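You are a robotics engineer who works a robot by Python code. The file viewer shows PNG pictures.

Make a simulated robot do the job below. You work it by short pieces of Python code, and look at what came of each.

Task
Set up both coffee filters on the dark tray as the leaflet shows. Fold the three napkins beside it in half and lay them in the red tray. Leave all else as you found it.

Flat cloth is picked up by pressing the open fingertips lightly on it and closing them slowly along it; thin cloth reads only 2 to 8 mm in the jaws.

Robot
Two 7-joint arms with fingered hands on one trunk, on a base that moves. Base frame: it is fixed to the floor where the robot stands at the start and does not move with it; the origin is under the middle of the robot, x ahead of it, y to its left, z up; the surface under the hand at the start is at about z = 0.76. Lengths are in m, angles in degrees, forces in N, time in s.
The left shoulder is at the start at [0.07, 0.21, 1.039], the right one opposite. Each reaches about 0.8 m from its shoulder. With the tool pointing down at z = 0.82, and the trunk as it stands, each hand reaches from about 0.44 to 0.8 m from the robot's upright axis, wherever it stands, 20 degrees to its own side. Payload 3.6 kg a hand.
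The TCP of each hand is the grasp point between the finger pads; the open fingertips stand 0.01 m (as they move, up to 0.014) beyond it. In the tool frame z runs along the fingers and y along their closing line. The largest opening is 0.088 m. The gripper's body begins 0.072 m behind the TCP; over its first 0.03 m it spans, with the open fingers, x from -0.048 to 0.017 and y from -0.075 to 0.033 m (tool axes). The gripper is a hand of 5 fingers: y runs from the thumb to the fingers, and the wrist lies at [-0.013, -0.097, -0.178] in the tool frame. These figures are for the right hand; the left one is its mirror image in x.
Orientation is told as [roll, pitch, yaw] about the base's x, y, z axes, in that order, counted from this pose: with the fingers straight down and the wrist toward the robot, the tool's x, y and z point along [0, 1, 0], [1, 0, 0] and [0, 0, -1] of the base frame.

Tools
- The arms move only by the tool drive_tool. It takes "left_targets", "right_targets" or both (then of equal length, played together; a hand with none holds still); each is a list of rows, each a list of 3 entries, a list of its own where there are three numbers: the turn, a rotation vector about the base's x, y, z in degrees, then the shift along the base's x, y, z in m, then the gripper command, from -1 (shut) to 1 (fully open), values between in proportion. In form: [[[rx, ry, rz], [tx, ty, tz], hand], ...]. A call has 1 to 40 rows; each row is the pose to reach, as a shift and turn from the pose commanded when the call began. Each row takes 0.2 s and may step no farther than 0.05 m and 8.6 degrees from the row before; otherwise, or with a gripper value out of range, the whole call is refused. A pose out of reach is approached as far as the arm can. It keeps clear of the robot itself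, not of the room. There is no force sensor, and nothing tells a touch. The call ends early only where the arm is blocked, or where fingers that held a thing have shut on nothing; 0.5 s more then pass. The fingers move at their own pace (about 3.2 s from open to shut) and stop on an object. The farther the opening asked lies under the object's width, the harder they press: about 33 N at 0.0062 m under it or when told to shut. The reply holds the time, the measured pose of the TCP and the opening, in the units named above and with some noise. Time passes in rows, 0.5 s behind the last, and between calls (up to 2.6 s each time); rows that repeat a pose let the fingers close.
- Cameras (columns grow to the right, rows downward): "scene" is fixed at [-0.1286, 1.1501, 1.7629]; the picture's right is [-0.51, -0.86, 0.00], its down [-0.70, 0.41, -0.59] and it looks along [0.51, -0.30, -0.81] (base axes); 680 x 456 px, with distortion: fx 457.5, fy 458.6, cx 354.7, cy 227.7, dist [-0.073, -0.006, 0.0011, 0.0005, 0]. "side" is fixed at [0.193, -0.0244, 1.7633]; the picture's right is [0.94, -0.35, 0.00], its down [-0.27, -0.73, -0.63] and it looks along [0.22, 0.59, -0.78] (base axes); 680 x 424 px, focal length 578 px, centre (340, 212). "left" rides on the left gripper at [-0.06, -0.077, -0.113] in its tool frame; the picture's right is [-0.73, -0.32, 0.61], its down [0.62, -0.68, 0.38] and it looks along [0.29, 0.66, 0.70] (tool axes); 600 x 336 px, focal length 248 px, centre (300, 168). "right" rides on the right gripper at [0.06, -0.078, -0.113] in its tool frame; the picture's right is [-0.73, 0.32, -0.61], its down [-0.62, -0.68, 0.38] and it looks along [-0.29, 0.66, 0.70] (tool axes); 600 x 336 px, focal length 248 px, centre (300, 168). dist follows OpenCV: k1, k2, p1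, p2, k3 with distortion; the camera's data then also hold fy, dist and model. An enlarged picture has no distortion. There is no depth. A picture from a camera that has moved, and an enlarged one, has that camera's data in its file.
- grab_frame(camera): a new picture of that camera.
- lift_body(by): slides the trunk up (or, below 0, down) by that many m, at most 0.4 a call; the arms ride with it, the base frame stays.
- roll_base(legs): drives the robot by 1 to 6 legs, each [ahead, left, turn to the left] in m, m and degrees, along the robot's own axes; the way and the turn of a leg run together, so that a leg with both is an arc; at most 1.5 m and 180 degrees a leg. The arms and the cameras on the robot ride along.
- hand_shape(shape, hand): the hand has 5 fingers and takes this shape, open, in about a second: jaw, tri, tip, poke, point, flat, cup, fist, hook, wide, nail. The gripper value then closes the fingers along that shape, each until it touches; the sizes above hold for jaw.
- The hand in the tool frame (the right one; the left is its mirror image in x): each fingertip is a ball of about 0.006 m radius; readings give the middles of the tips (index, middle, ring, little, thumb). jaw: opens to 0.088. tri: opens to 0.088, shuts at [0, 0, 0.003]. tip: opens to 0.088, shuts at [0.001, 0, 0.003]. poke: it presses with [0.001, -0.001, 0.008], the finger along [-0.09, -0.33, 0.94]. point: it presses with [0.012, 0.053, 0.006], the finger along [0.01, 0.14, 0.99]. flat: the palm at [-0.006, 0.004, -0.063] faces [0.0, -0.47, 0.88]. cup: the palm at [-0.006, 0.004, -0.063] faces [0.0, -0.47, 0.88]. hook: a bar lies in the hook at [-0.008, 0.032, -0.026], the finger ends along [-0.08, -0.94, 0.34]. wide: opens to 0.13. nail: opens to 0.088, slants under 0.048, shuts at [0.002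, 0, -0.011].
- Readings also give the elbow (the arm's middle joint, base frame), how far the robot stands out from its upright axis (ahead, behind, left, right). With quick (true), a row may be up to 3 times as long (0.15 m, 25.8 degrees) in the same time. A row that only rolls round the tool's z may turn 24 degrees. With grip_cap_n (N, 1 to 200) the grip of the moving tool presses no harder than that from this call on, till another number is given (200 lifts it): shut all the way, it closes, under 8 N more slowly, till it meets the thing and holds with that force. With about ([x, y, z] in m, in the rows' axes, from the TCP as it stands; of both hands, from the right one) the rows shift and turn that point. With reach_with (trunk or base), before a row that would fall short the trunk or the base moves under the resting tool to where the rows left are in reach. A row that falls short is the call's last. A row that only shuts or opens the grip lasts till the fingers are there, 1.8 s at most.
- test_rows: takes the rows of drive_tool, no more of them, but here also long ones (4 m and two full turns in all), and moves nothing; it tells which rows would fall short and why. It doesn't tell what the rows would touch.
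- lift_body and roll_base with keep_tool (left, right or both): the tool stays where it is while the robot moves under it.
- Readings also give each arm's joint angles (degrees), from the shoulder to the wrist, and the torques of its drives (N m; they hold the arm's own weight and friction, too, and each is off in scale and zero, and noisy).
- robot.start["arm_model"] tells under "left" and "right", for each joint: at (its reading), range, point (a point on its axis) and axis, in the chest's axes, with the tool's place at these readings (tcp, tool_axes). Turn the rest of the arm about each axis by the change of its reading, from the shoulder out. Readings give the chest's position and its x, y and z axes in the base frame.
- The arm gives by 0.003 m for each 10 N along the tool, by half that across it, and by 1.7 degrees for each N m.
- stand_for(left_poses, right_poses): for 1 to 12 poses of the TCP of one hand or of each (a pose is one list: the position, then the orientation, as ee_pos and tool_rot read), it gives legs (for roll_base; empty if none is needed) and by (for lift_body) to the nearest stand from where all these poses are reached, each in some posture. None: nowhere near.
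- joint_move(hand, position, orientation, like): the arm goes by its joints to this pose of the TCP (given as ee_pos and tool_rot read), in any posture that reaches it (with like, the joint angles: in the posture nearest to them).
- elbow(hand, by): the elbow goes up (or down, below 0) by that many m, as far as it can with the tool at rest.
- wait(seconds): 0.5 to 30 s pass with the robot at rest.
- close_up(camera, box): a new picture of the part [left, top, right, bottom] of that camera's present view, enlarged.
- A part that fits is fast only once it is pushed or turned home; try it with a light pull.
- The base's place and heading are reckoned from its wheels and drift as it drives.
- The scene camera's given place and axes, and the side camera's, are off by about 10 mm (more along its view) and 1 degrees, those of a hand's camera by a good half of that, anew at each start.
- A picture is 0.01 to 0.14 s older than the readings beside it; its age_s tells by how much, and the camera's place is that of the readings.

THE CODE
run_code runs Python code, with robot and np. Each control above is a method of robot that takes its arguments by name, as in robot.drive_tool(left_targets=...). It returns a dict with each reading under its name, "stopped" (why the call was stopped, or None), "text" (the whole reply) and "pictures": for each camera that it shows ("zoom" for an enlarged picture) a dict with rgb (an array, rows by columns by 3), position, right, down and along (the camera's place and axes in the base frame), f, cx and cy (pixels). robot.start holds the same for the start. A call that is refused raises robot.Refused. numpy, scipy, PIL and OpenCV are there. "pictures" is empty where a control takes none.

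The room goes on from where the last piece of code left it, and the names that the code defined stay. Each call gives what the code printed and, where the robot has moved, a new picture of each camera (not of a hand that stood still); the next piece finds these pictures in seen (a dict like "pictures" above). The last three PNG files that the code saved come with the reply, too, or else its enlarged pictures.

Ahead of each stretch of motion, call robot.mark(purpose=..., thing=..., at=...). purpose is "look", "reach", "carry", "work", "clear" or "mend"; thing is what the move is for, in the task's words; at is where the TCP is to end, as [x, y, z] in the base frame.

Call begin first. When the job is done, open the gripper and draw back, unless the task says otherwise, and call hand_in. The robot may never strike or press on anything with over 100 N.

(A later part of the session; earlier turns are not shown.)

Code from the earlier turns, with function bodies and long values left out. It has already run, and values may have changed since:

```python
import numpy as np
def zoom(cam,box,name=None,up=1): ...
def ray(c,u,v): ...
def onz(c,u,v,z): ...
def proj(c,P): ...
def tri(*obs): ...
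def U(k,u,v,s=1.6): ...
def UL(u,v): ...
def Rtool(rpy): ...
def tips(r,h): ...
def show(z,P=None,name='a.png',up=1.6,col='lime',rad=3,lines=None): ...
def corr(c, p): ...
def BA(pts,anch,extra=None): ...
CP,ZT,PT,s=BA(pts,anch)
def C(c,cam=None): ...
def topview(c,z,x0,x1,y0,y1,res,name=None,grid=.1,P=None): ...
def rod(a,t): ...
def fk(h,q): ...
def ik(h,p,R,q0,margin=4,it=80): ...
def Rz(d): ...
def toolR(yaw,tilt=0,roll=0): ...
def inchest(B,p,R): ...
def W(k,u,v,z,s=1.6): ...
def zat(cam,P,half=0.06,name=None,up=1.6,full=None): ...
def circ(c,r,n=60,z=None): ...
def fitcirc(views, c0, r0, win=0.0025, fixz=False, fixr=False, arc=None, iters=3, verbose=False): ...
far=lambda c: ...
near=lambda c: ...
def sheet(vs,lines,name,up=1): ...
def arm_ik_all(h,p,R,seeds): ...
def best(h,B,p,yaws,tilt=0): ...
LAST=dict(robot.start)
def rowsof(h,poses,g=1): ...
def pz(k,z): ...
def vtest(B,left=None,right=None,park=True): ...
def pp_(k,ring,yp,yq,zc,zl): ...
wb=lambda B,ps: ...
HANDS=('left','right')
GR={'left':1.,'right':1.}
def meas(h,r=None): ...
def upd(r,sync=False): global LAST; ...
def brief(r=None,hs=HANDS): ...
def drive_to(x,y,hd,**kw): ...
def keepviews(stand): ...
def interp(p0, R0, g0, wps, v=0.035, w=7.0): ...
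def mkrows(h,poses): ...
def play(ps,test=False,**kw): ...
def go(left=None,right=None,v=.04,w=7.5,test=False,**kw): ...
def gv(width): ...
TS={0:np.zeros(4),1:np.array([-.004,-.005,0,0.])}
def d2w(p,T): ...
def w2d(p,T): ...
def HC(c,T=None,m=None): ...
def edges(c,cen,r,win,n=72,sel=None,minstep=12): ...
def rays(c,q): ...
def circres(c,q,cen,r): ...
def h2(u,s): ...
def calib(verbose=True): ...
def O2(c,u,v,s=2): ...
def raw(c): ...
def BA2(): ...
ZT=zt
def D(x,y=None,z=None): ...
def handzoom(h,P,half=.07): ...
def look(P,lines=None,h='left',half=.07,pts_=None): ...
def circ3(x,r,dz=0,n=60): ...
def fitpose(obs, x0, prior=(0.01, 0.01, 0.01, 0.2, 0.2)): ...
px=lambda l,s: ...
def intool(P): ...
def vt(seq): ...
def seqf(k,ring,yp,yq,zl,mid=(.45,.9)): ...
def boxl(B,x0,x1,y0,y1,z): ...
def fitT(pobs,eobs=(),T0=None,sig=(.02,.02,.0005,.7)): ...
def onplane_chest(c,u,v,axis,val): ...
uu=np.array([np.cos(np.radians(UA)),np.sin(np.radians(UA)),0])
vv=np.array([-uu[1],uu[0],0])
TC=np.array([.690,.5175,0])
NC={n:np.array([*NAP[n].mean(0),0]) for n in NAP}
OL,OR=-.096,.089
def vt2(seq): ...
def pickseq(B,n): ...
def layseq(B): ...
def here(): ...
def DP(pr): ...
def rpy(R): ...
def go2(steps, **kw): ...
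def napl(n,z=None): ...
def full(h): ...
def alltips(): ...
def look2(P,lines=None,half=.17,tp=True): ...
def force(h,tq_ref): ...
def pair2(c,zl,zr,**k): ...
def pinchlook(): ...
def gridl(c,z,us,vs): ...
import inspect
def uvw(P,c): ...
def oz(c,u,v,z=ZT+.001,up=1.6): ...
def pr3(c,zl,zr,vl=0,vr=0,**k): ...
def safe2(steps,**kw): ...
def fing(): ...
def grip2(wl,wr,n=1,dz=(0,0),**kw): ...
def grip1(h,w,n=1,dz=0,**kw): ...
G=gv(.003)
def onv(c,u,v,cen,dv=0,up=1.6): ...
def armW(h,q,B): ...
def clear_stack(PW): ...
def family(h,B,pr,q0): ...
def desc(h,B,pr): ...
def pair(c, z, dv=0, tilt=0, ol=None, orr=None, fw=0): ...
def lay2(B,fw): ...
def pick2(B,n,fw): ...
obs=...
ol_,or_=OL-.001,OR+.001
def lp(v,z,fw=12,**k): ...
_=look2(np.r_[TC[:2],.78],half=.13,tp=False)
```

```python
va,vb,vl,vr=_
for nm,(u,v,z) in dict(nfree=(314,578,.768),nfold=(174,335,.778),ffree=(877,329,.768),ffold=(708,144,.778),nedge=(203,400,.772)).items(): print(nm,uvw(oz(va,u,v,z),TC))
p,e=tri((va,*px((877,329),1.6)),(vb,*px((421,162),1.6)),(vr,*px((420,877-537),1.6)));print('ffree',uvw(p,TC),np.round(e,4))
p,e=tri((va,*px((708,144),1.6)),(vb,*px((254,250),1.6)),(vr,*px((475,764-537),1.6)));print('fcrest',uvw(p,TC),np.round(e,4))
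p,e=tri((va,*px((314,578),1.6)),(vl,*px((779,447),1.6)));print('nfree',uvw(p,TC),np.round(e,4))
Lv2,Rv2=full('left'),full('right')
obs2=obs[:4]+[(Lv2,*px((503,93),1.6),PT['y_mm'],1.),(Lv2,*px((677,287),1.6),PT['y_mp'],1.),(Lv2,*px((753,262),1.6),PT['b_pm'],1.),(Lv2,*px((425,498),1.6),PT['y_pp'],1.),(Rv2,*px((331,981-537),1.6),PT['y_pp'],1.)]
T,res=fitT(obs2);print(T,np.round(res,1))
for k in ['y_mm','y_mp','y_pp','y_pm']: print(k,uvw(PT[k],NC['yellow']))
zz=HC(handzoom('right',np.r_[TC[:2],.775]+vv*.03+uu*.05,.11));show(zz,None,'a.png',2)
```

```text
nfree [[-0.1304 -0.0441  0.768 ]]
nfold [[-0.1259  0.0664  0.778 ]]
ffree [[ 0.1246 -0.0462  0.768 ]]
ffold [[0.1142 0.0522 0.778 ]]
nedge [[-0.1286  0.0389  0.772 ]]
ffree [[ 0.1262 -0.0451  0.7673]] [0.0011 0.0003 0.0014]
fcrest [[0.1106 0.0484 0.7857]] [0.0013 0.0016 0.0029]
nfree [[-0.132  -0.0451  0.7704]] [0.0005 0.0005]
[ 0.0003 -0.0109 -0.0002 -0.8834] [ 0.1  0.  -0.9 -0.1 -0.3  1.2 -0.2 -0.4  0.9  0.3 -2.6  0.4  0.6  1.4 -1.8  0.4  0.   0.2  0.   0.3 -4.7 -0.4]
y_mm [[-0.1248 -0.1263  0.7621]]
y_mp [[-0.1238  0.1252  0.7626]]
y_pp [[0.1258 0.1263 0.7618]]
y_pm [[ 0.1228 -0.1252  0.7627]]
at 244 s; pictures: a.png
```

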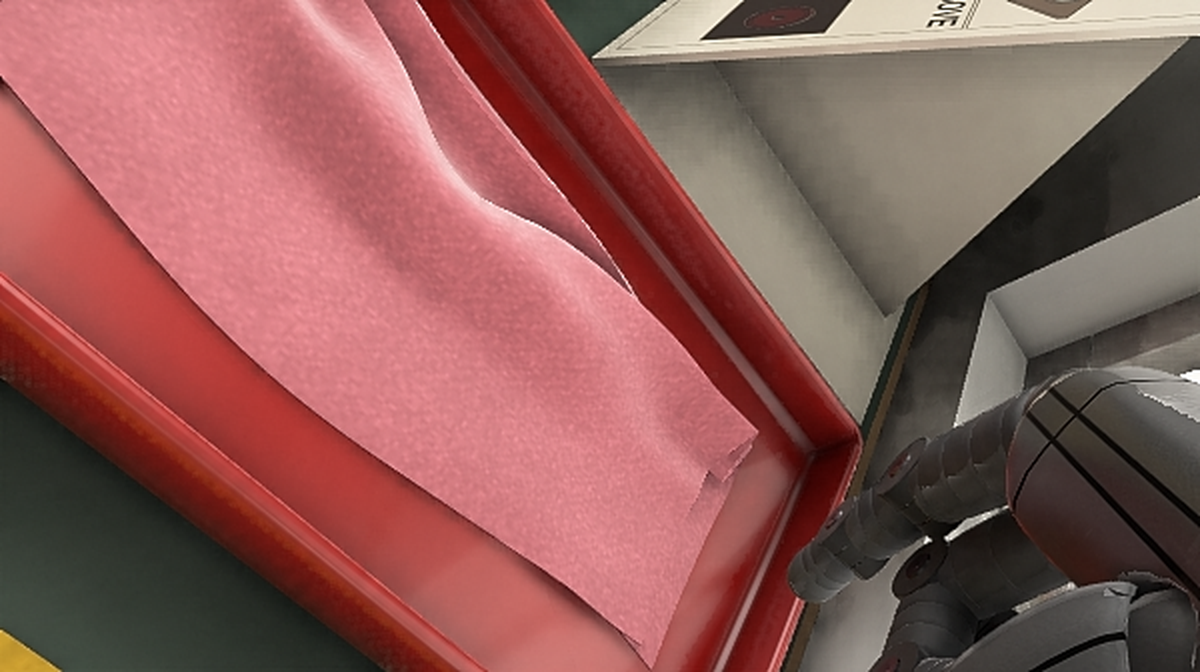

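```python
TS[4]=np.array([.0003,-.011,.0004,-.85])
cY=NC['yellow'].copy()
def yp(zl,zr=None,c=None,dv=0,**k):
    c=cY if c is None else c
    return pr3(c,zl,zl if zr is None else zr,dv,dv,fw=12,ol=-.094,orr=.094,**k)
robot.mark(purpose='reach',thing='yellow napkin',at=DP(yp(.771)[0])[0].tolist())
go2([(yp(.825,dv=.03),1,.03),(yp(.79),1,.02),(yp(.776),1,.007)])
tq0={h:np.array(LAST[h+'_joint torques']) for h in HANDS};brief()
go2([(yp(.7706,.7709),1,.003)]);fing();pinchlook()
```

```text
t 247.5 stopped None base [0.141, 0.3654, 22.6] chest [0.143, 0.3618, 1.1487]
  left [0.6122, 0.2704, 0.7756] [12.0, 0.1, -83.0] w 0.084 cmd [0.6131 0.2711 0.7756] q [61.7, -13.1, -93.1, 64.4, 72.2, -43.7, -33.7] elb [0.398, 0.592, 1.009]
  right [0.7987, 0.2932, 0.7755] [-12.1, 0.0, 96.9] w 0.0821 cmd [0.7998 0.2938 0.7756] q [51.3, 50.2, -61.1, 65.4, 103.5, -54.9, -81.6] elb [0.532, 0.06, 1.025]
left z 0.7704 w 0.084 idx [-0.0003  0.0477  0.0017] mid [ 0.0077 -0.0026 -0.0399] th [ 0.0002 -0.0501  0.0008] F [-0.4  3.5  2.5]
right z 0.7709 w 0.0821 idx [0.0007 0.0488 0.0023] mid [-0.0066 -0.0036 -0.0398] th [-0.0004 -0.0495  0.0006] F [ 0.2  0.2 -0.2]
at 248 s; pictures: scene, right, left, side, a.png, b.png, c.png
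```

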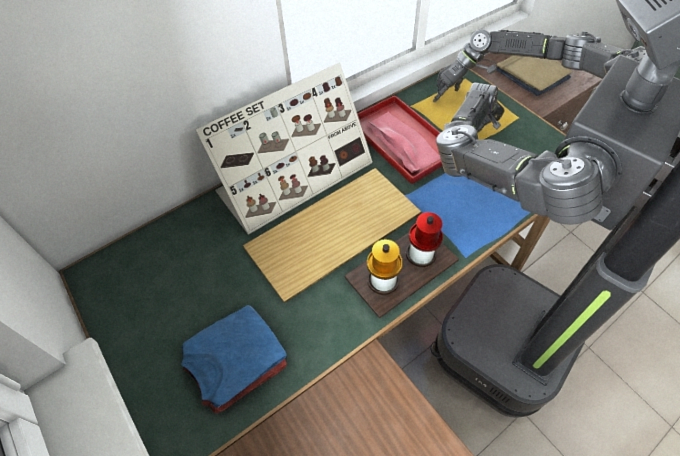

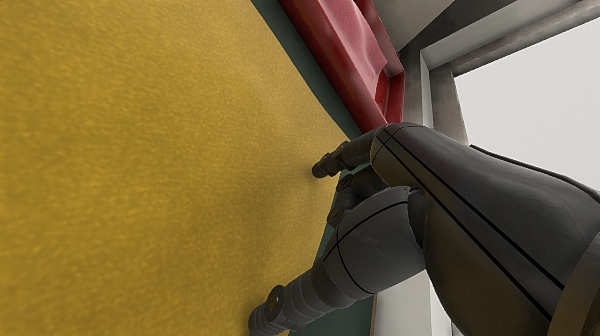

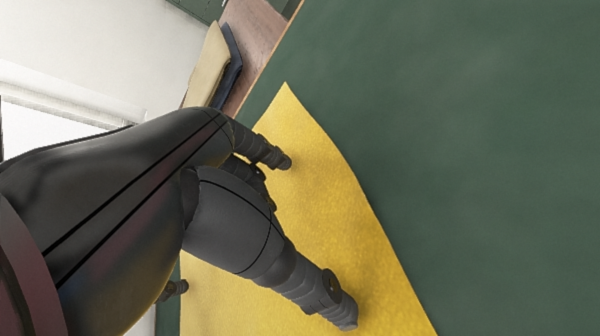

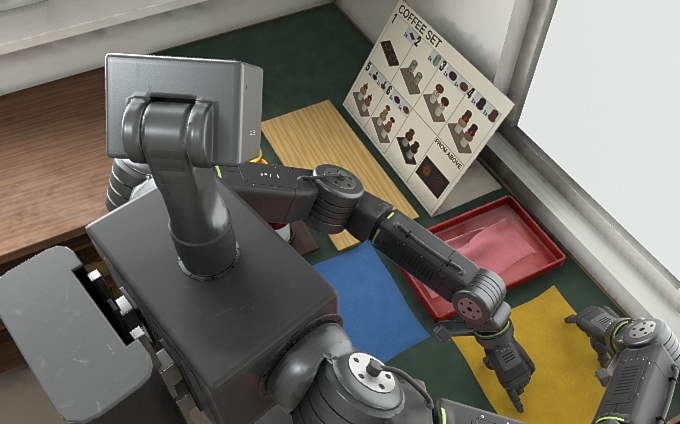

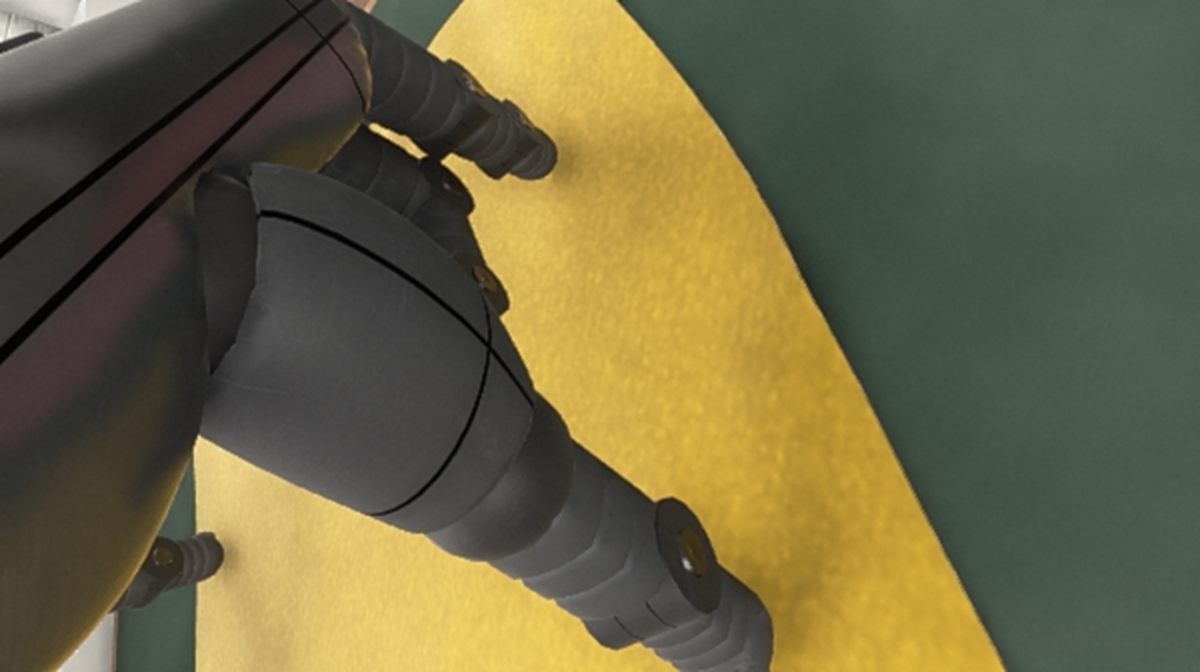

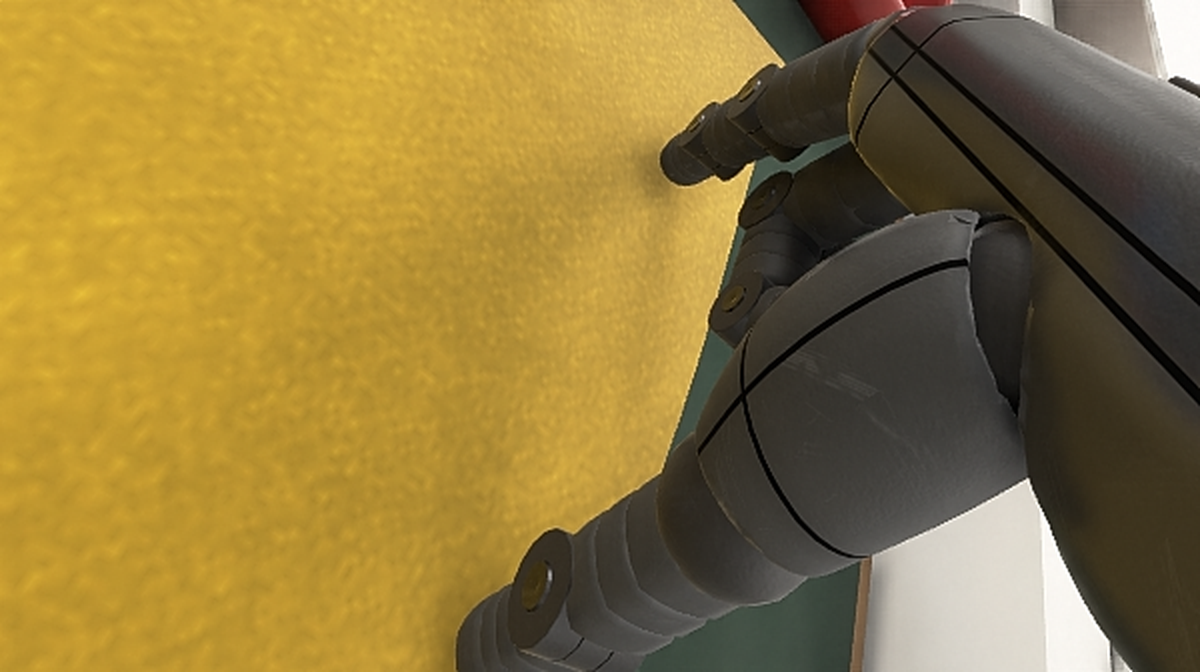

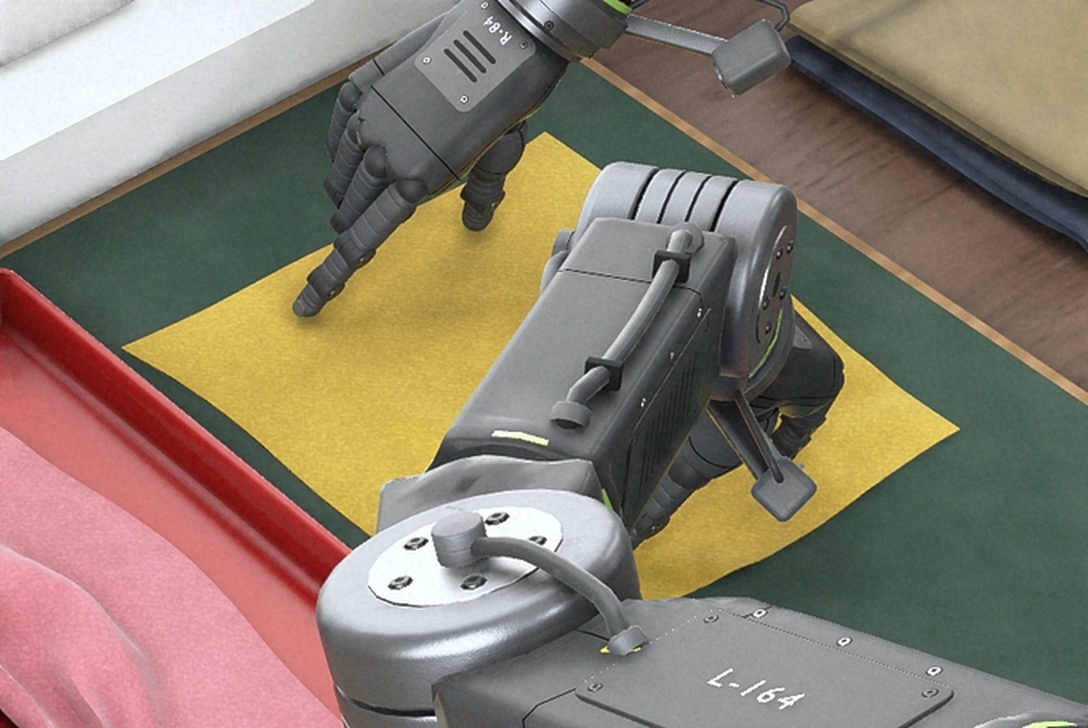

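```python
robot.mark(purpose='work',thing='yellow napkin',at=meas('left')[0].tolist())
grip2(.048,.048,n=1);pinchlook()
```

```text
t 250.0 stopped None
left z 0.7705 w 0.0464 idx [0.0001 0.0287 0.003 ] mid [ 0.0077 -0.0026 -0.0399] th [-0.0006 -0.0307  0.0034] F [0.4 1.5 1.1]
right z 0.7709 w 0.0491 idx [0.0002 0.0297 0.0038] mid [-0.0074 -0.0035 -0.0389] th [-0.0006 -0.0312  0.0033] F [ 0.2  0.8 -1. ]
at 250 s; pictures: scene, right, left, side, a.png, b.png, c.png
```

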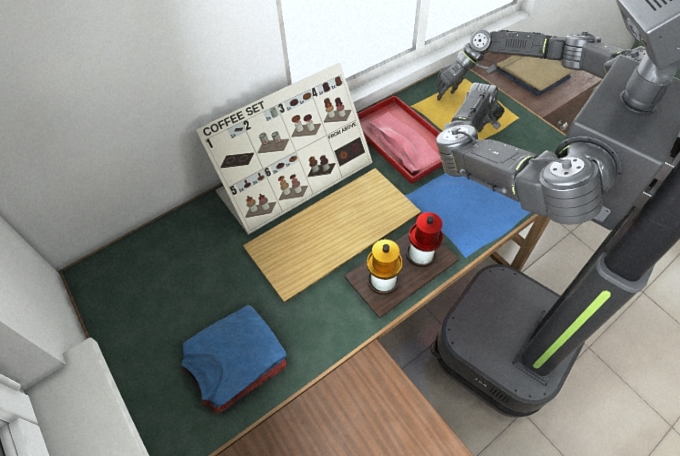

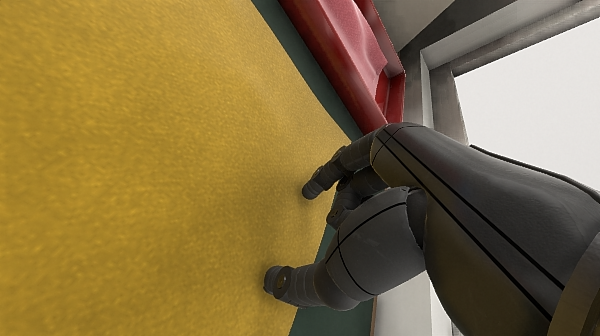

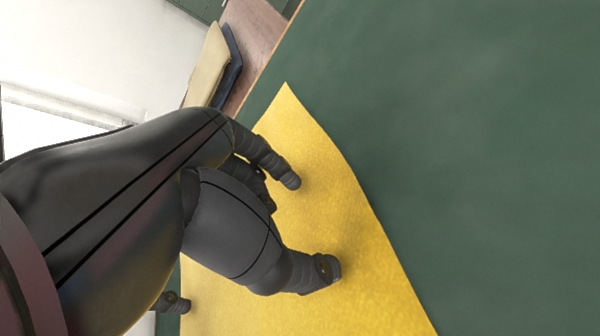

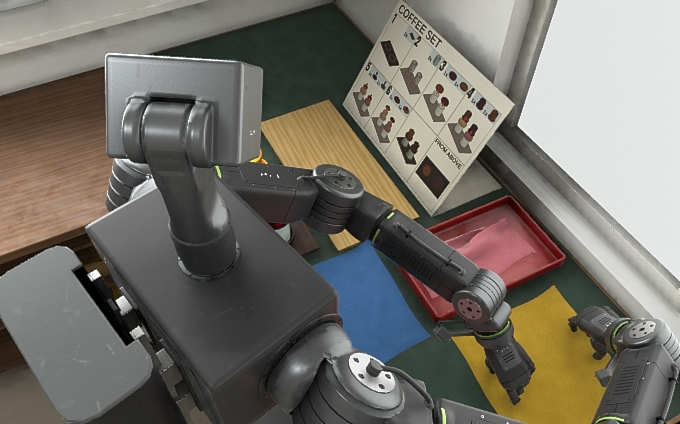

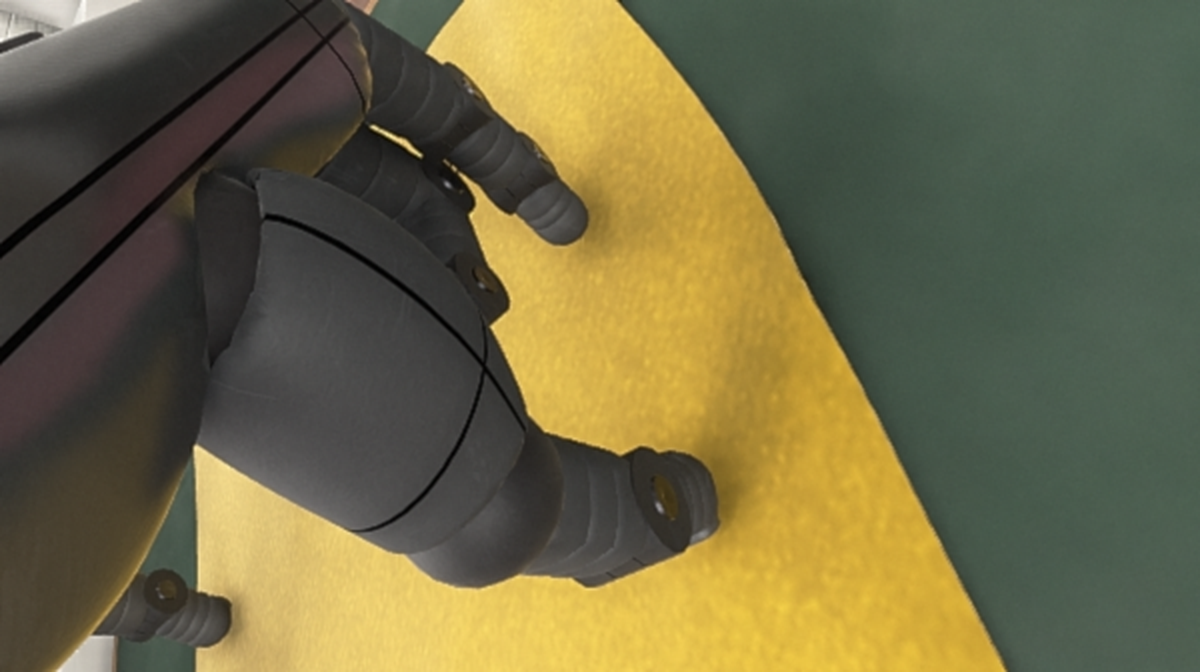

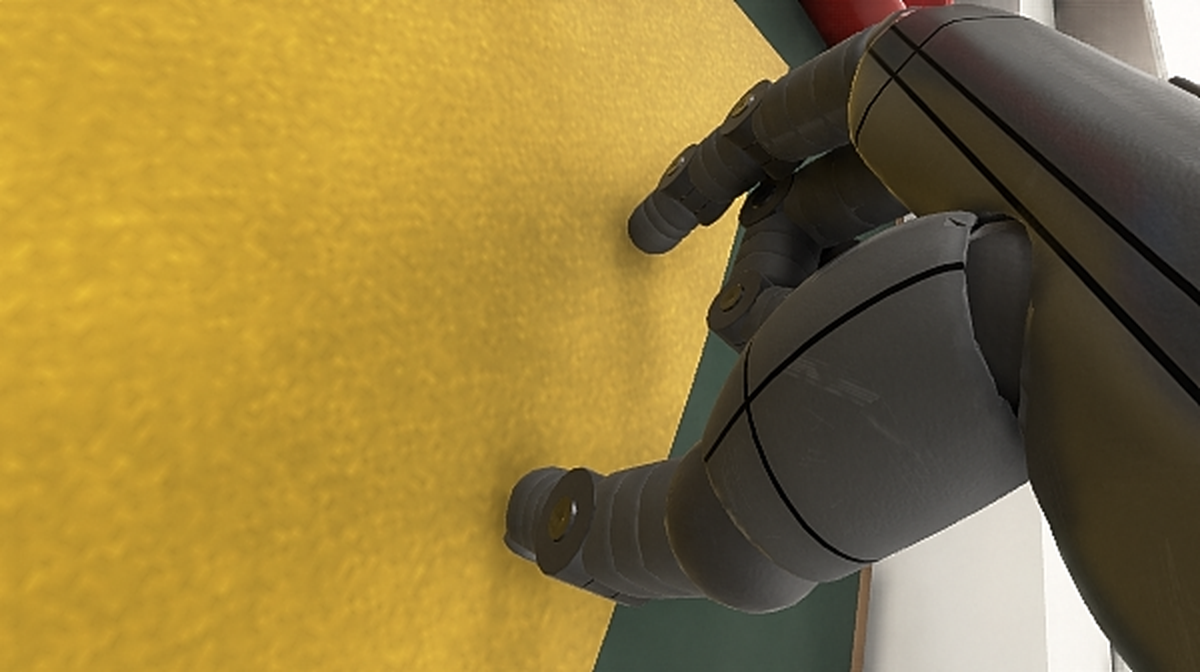

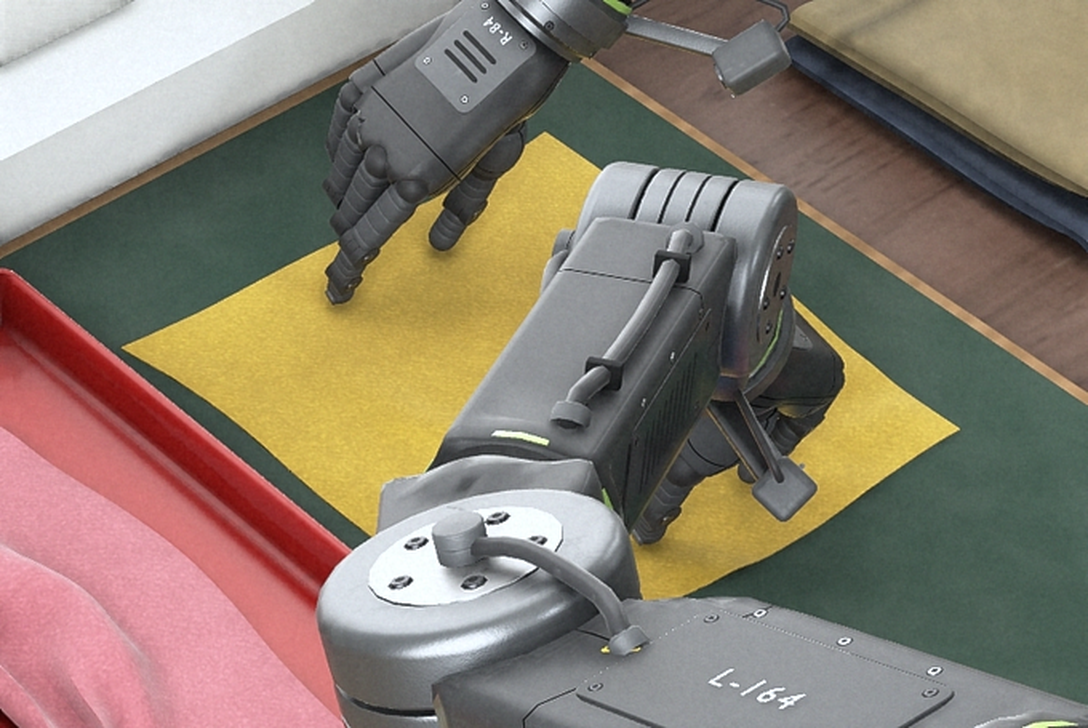

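```python
tq0={h:np.array(LAST[h+'_joint torques']) for h in HANDS}
go2([(yp(.7691,.7694),(GR['left'],GR['right']),.001)]);fing();pinchlook()
```

```text
left z 0.7699 w 0.0466 idx [0.0001 0.0287 0.003 ] mid [ 0.0077 -0.0026 -0.0399] th [-0.0006 -0.0307  0.0034] F [-0.1  1.7  3. ]
right z 0.7707 w 0.0489 idx [0.0002 0.0297 0.0038] mid [-0.0074 -0.0035 -0.0389] th [-0.0006 -0.0312  0.0033] F [-0.3 -0.5  2.5]
at 251 s; pictures: scene, side, a.png, b.png, c.png
```

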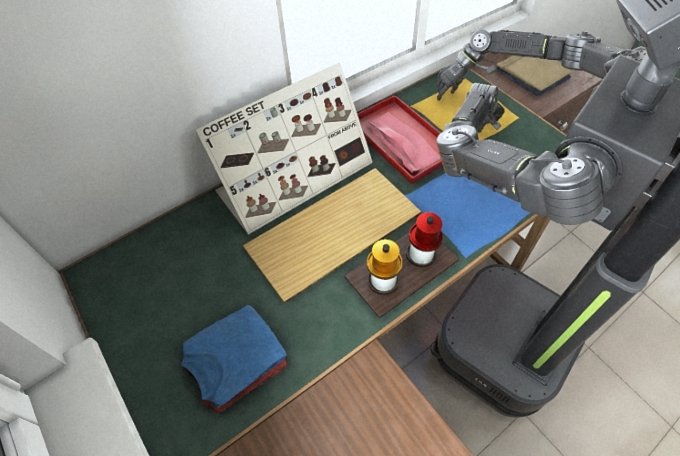

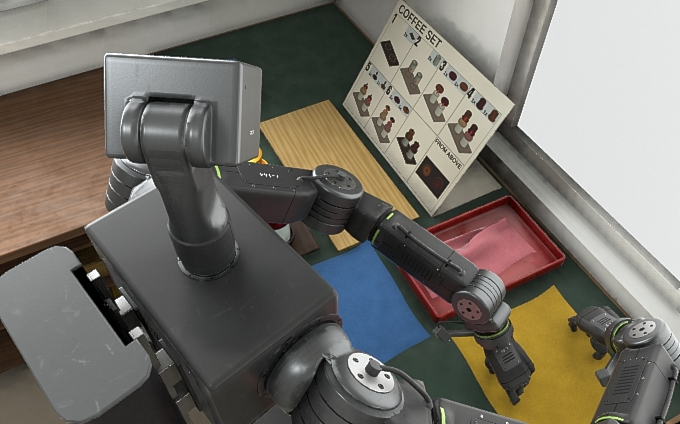

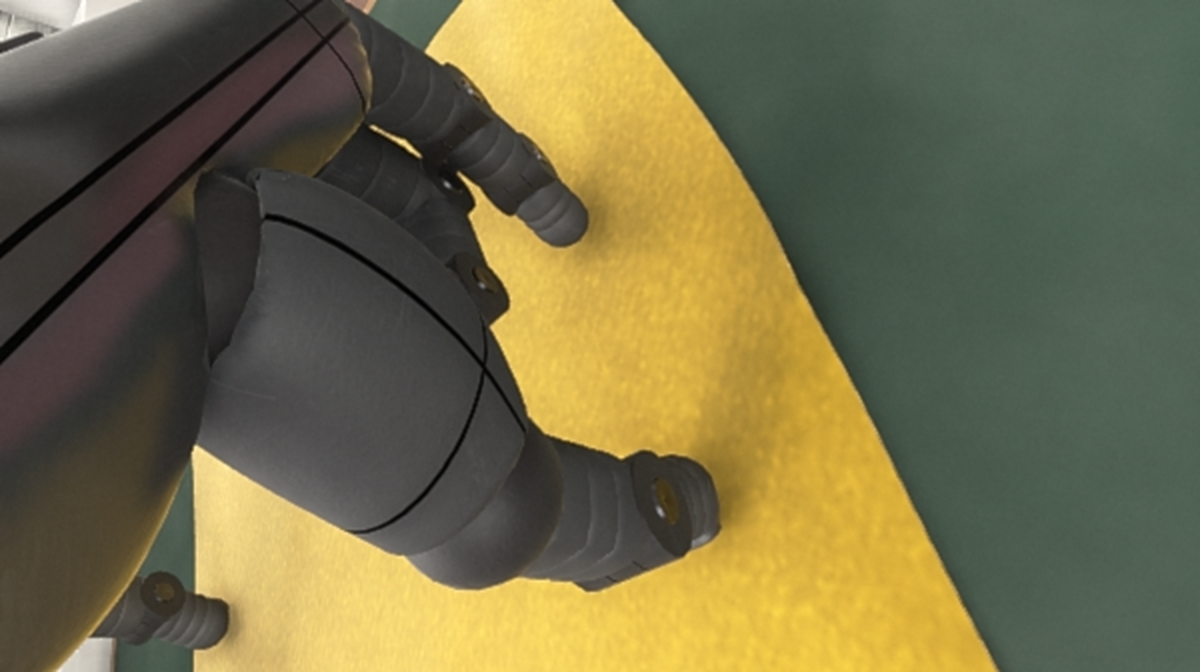

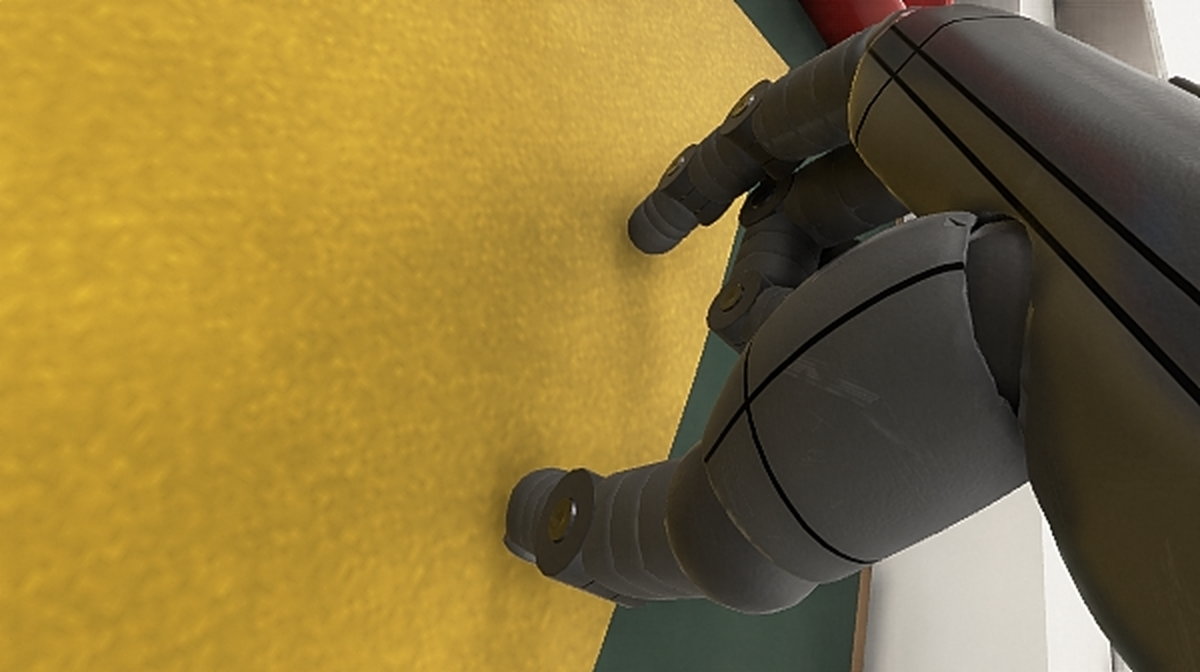

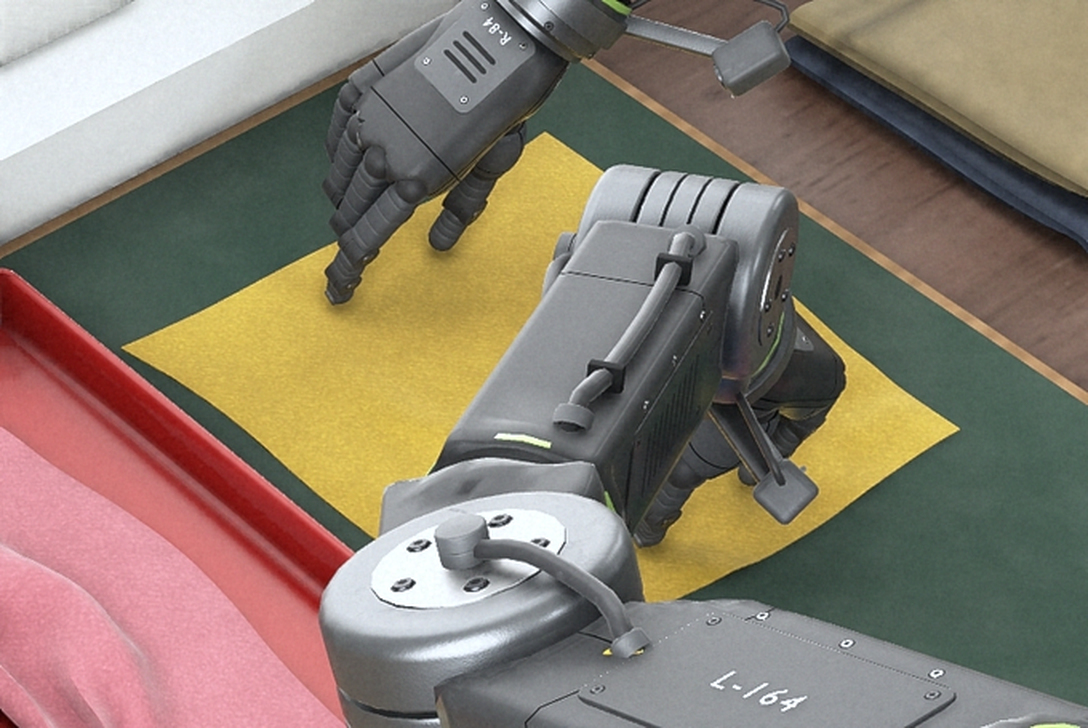

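```python
grip2(.02,.02,n=1);pinchlook()
```

```text
t 253.0 stopped stopped in row 1 (right hand): the held thing left the tool; the commanded pose is now the measured one
left z 0.77 w 0.0197 idx [0.0002 0.0154 0.0046] mid [ 0.007  -0.0035 -0.0386] th [ 0.     -0.017   0.0016] F [-0.7 -1.2  1.4]
right z 0.7712 w 0.0208 idx [-0.0004  0.0177  0.0044] mid [-0.0073 -0.0034 -0.0402] th [ 0.0001 -0.0179  0.0023] F [-0.3  0.   1.5]
at 253 s; pictures: scene, right, left, side, a.png, b.png, c.png
```

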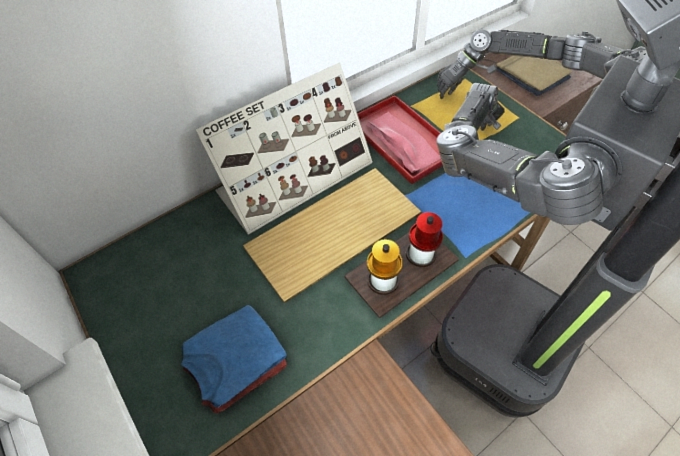

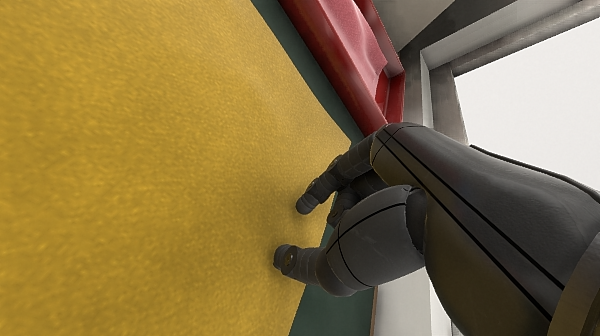

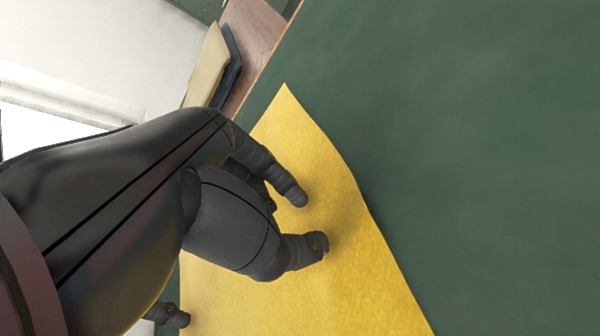

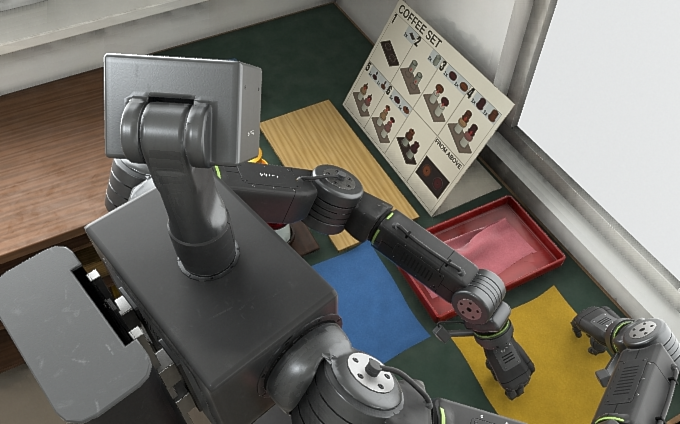

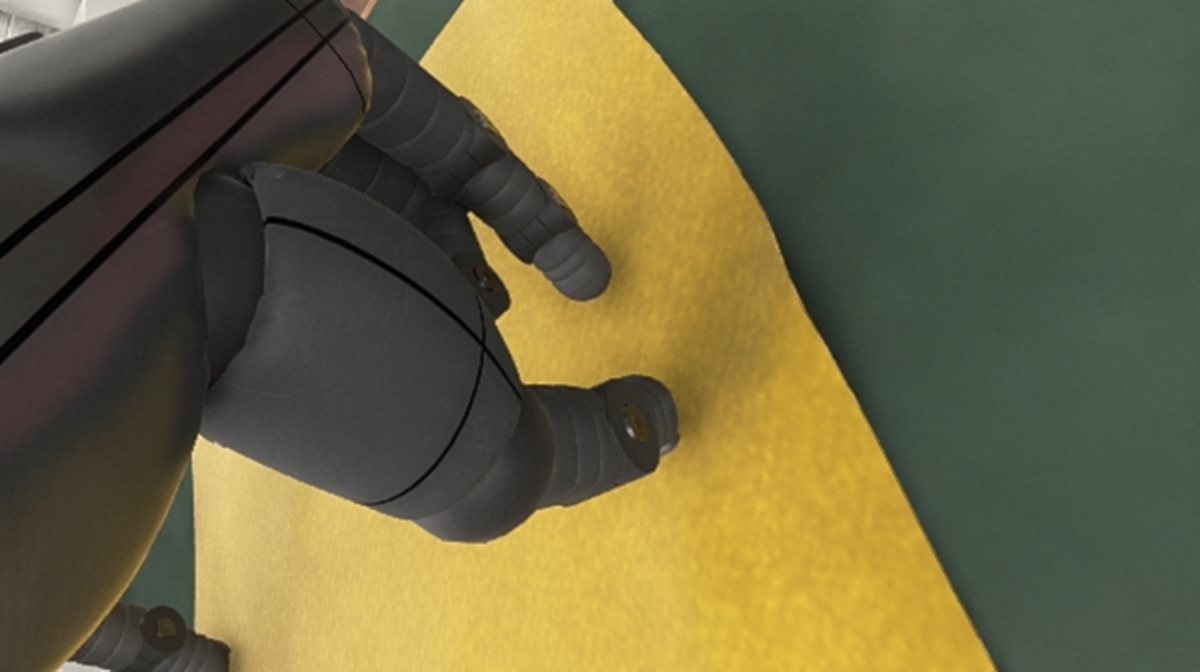

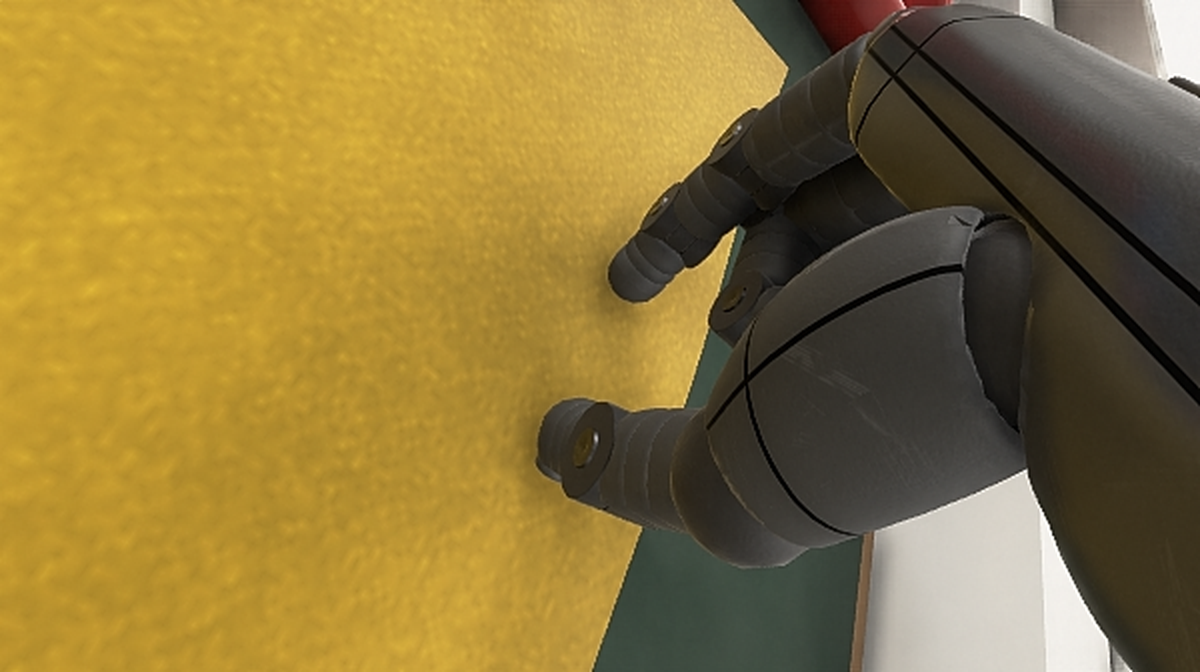

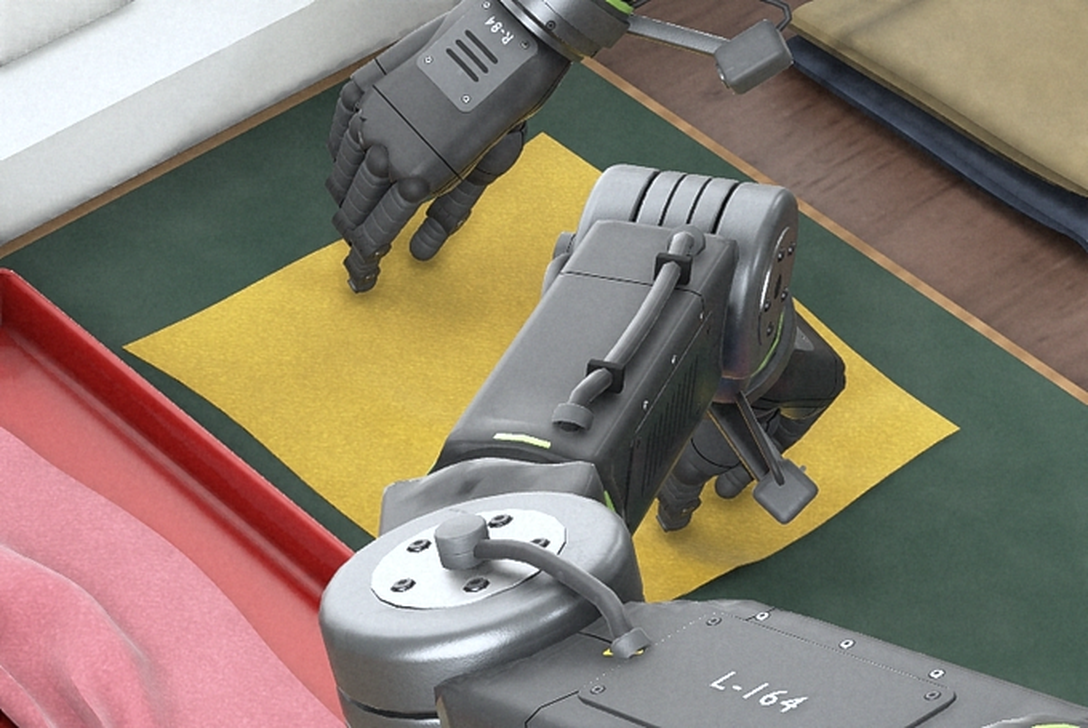

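```python
l=HC(full('left'));r=HC(full('right'))
for u,v in [(285,82),(330,138),(355,178),(368,207),(400,270),(432,330)]: print('near',uvw(onz(l,u,v,ZT+.001),cY))
for u,v in [(350,140),(340,165),(322,235),(305,285),(290,332)]: print('far',uvw(onz(r,u,v,ZT+.001),cY))
for u,v in [(250,0),(285,55),(320,105)]: print('+y',uvw(onz(r,u,v,ZT+.001),cY))
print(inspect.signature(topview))
zs=C(zat('side',np.r_[cY[:2],ZT],.14));show(zs,None,'a.png',1.6,lines=gridl(cY,ZT+.001,[-.125,0,.125],[-.125,0,.125]))
zl=HC(handzoom('left',np.r_[cY[:2],ZT]-uu*.12,.04));show(zl,None,'b.png',2)
```

```text
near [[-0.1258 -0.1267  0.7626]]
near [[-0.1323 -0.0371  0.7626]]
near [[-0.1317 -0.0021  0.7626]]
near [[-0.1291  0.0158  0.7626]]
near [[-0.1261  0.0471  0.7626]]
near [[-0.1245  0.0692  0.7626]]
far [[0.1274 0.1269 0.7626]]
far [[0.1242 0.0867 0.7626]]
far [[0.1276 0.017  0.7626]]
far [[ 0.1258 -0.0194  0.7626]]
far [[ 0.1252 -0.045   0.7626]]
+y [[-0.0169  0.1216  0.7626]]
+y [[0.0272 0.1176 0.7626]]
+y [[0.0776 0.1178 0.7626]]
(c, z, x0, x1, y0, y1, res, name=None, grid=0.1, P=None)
at 253 s; pictures: a.png, b.png
```

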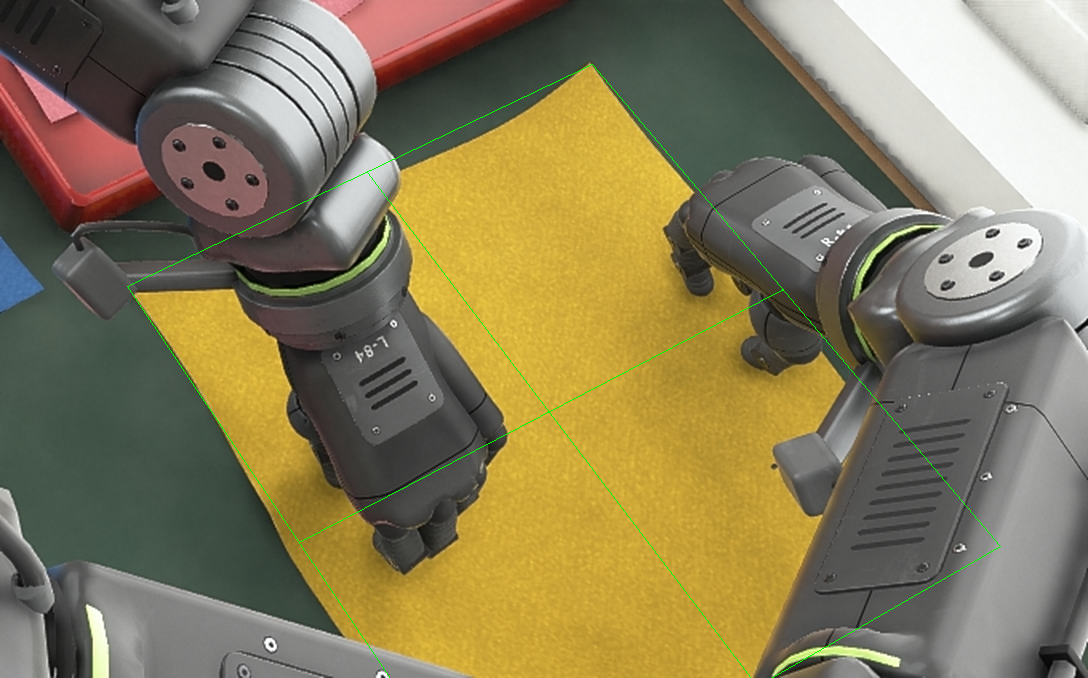

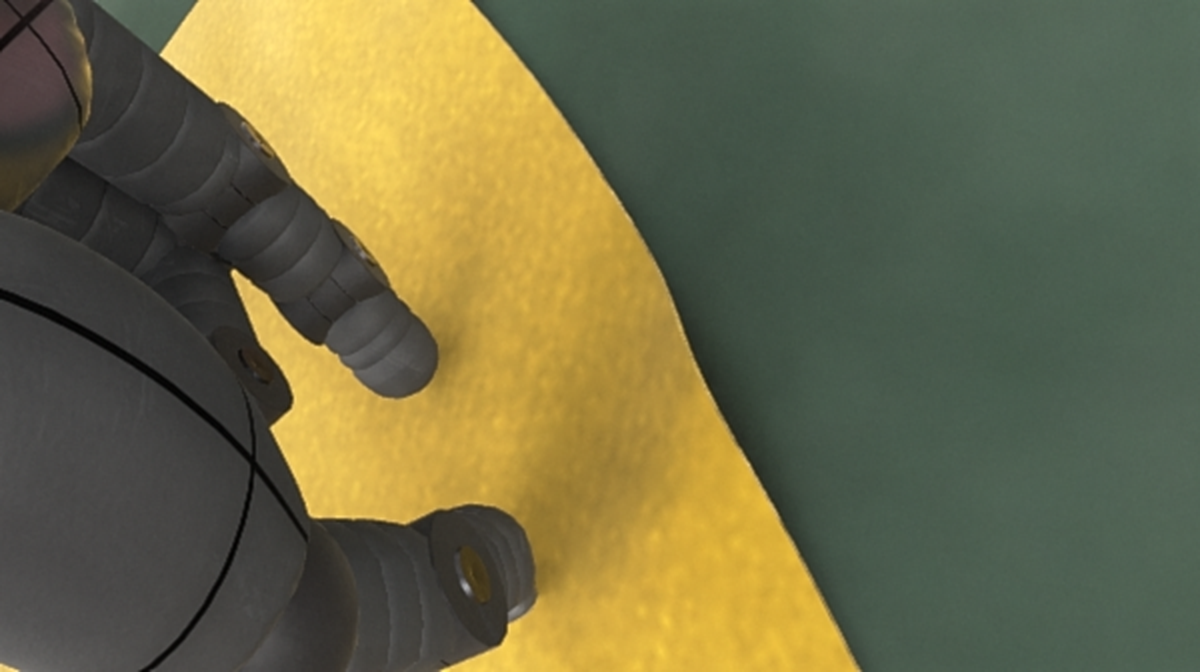

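```python
def yp(zl,zr=None,c=None,dv=0,ol=-.107,orr=.104,**k):
    c=cY if c is None else c
    return pr3(c,zl,zl if zr is None else zr,dv,dv,fw=12,ol=ol,orr=orr,**k)
robot.mark(purpose='mend',thing='yellow napkin',at=DP(yp(.769)[0])[0].tolist())
GW=gv(.082)
go2([(yp(.776,ol=-.094,orr=.094),gv(.02),.004),(yp(.776,ol=-.098,orr=.097),GW,.0008),(yp(.775),GW,.0015)])
tq0={h:np.array(LAST[h+'_joint torques']) for h in HANDS};fing()
go2([(yp(.7684,.7688),GW,.003)]);fing();pinchlook()
```

```text
left z 0.7745 w 0.0781 idx [-0.0006  0.0472  0.0014] mid [ 0.007  -0.0035 -0.0386] th [ 0.0005 -0.0487  0.0011] F [0. 0. 0.]
right z 0.7738 w 0.0773 idx [-0.0002  0.0457  0.0027] mid [-0.0073 -0.0034 -0.0402] th [ 0.0003 -0.0465  0.0016] F [0. 0. 0.]
left z 0.7681 w 0.0781 idx [-0.0006  0.0472  0.0014] mid [ 0.007  -0.0035 -0.0386] th [ 0.0005 -0.0487  0.0011] F [-1.   2.5  3.8]
right z 0.7689 w 0.0773 idx [-0.0002  0.0457  0.0027] mid [-0.0073 -0.0034 -0.0402] th [ 0.0003 -0.0465  0.0016] F [-0.6 -1.3  2.4]
at 259 s; pictures: scene, right, left, side, a.png, b.png, c.png
```

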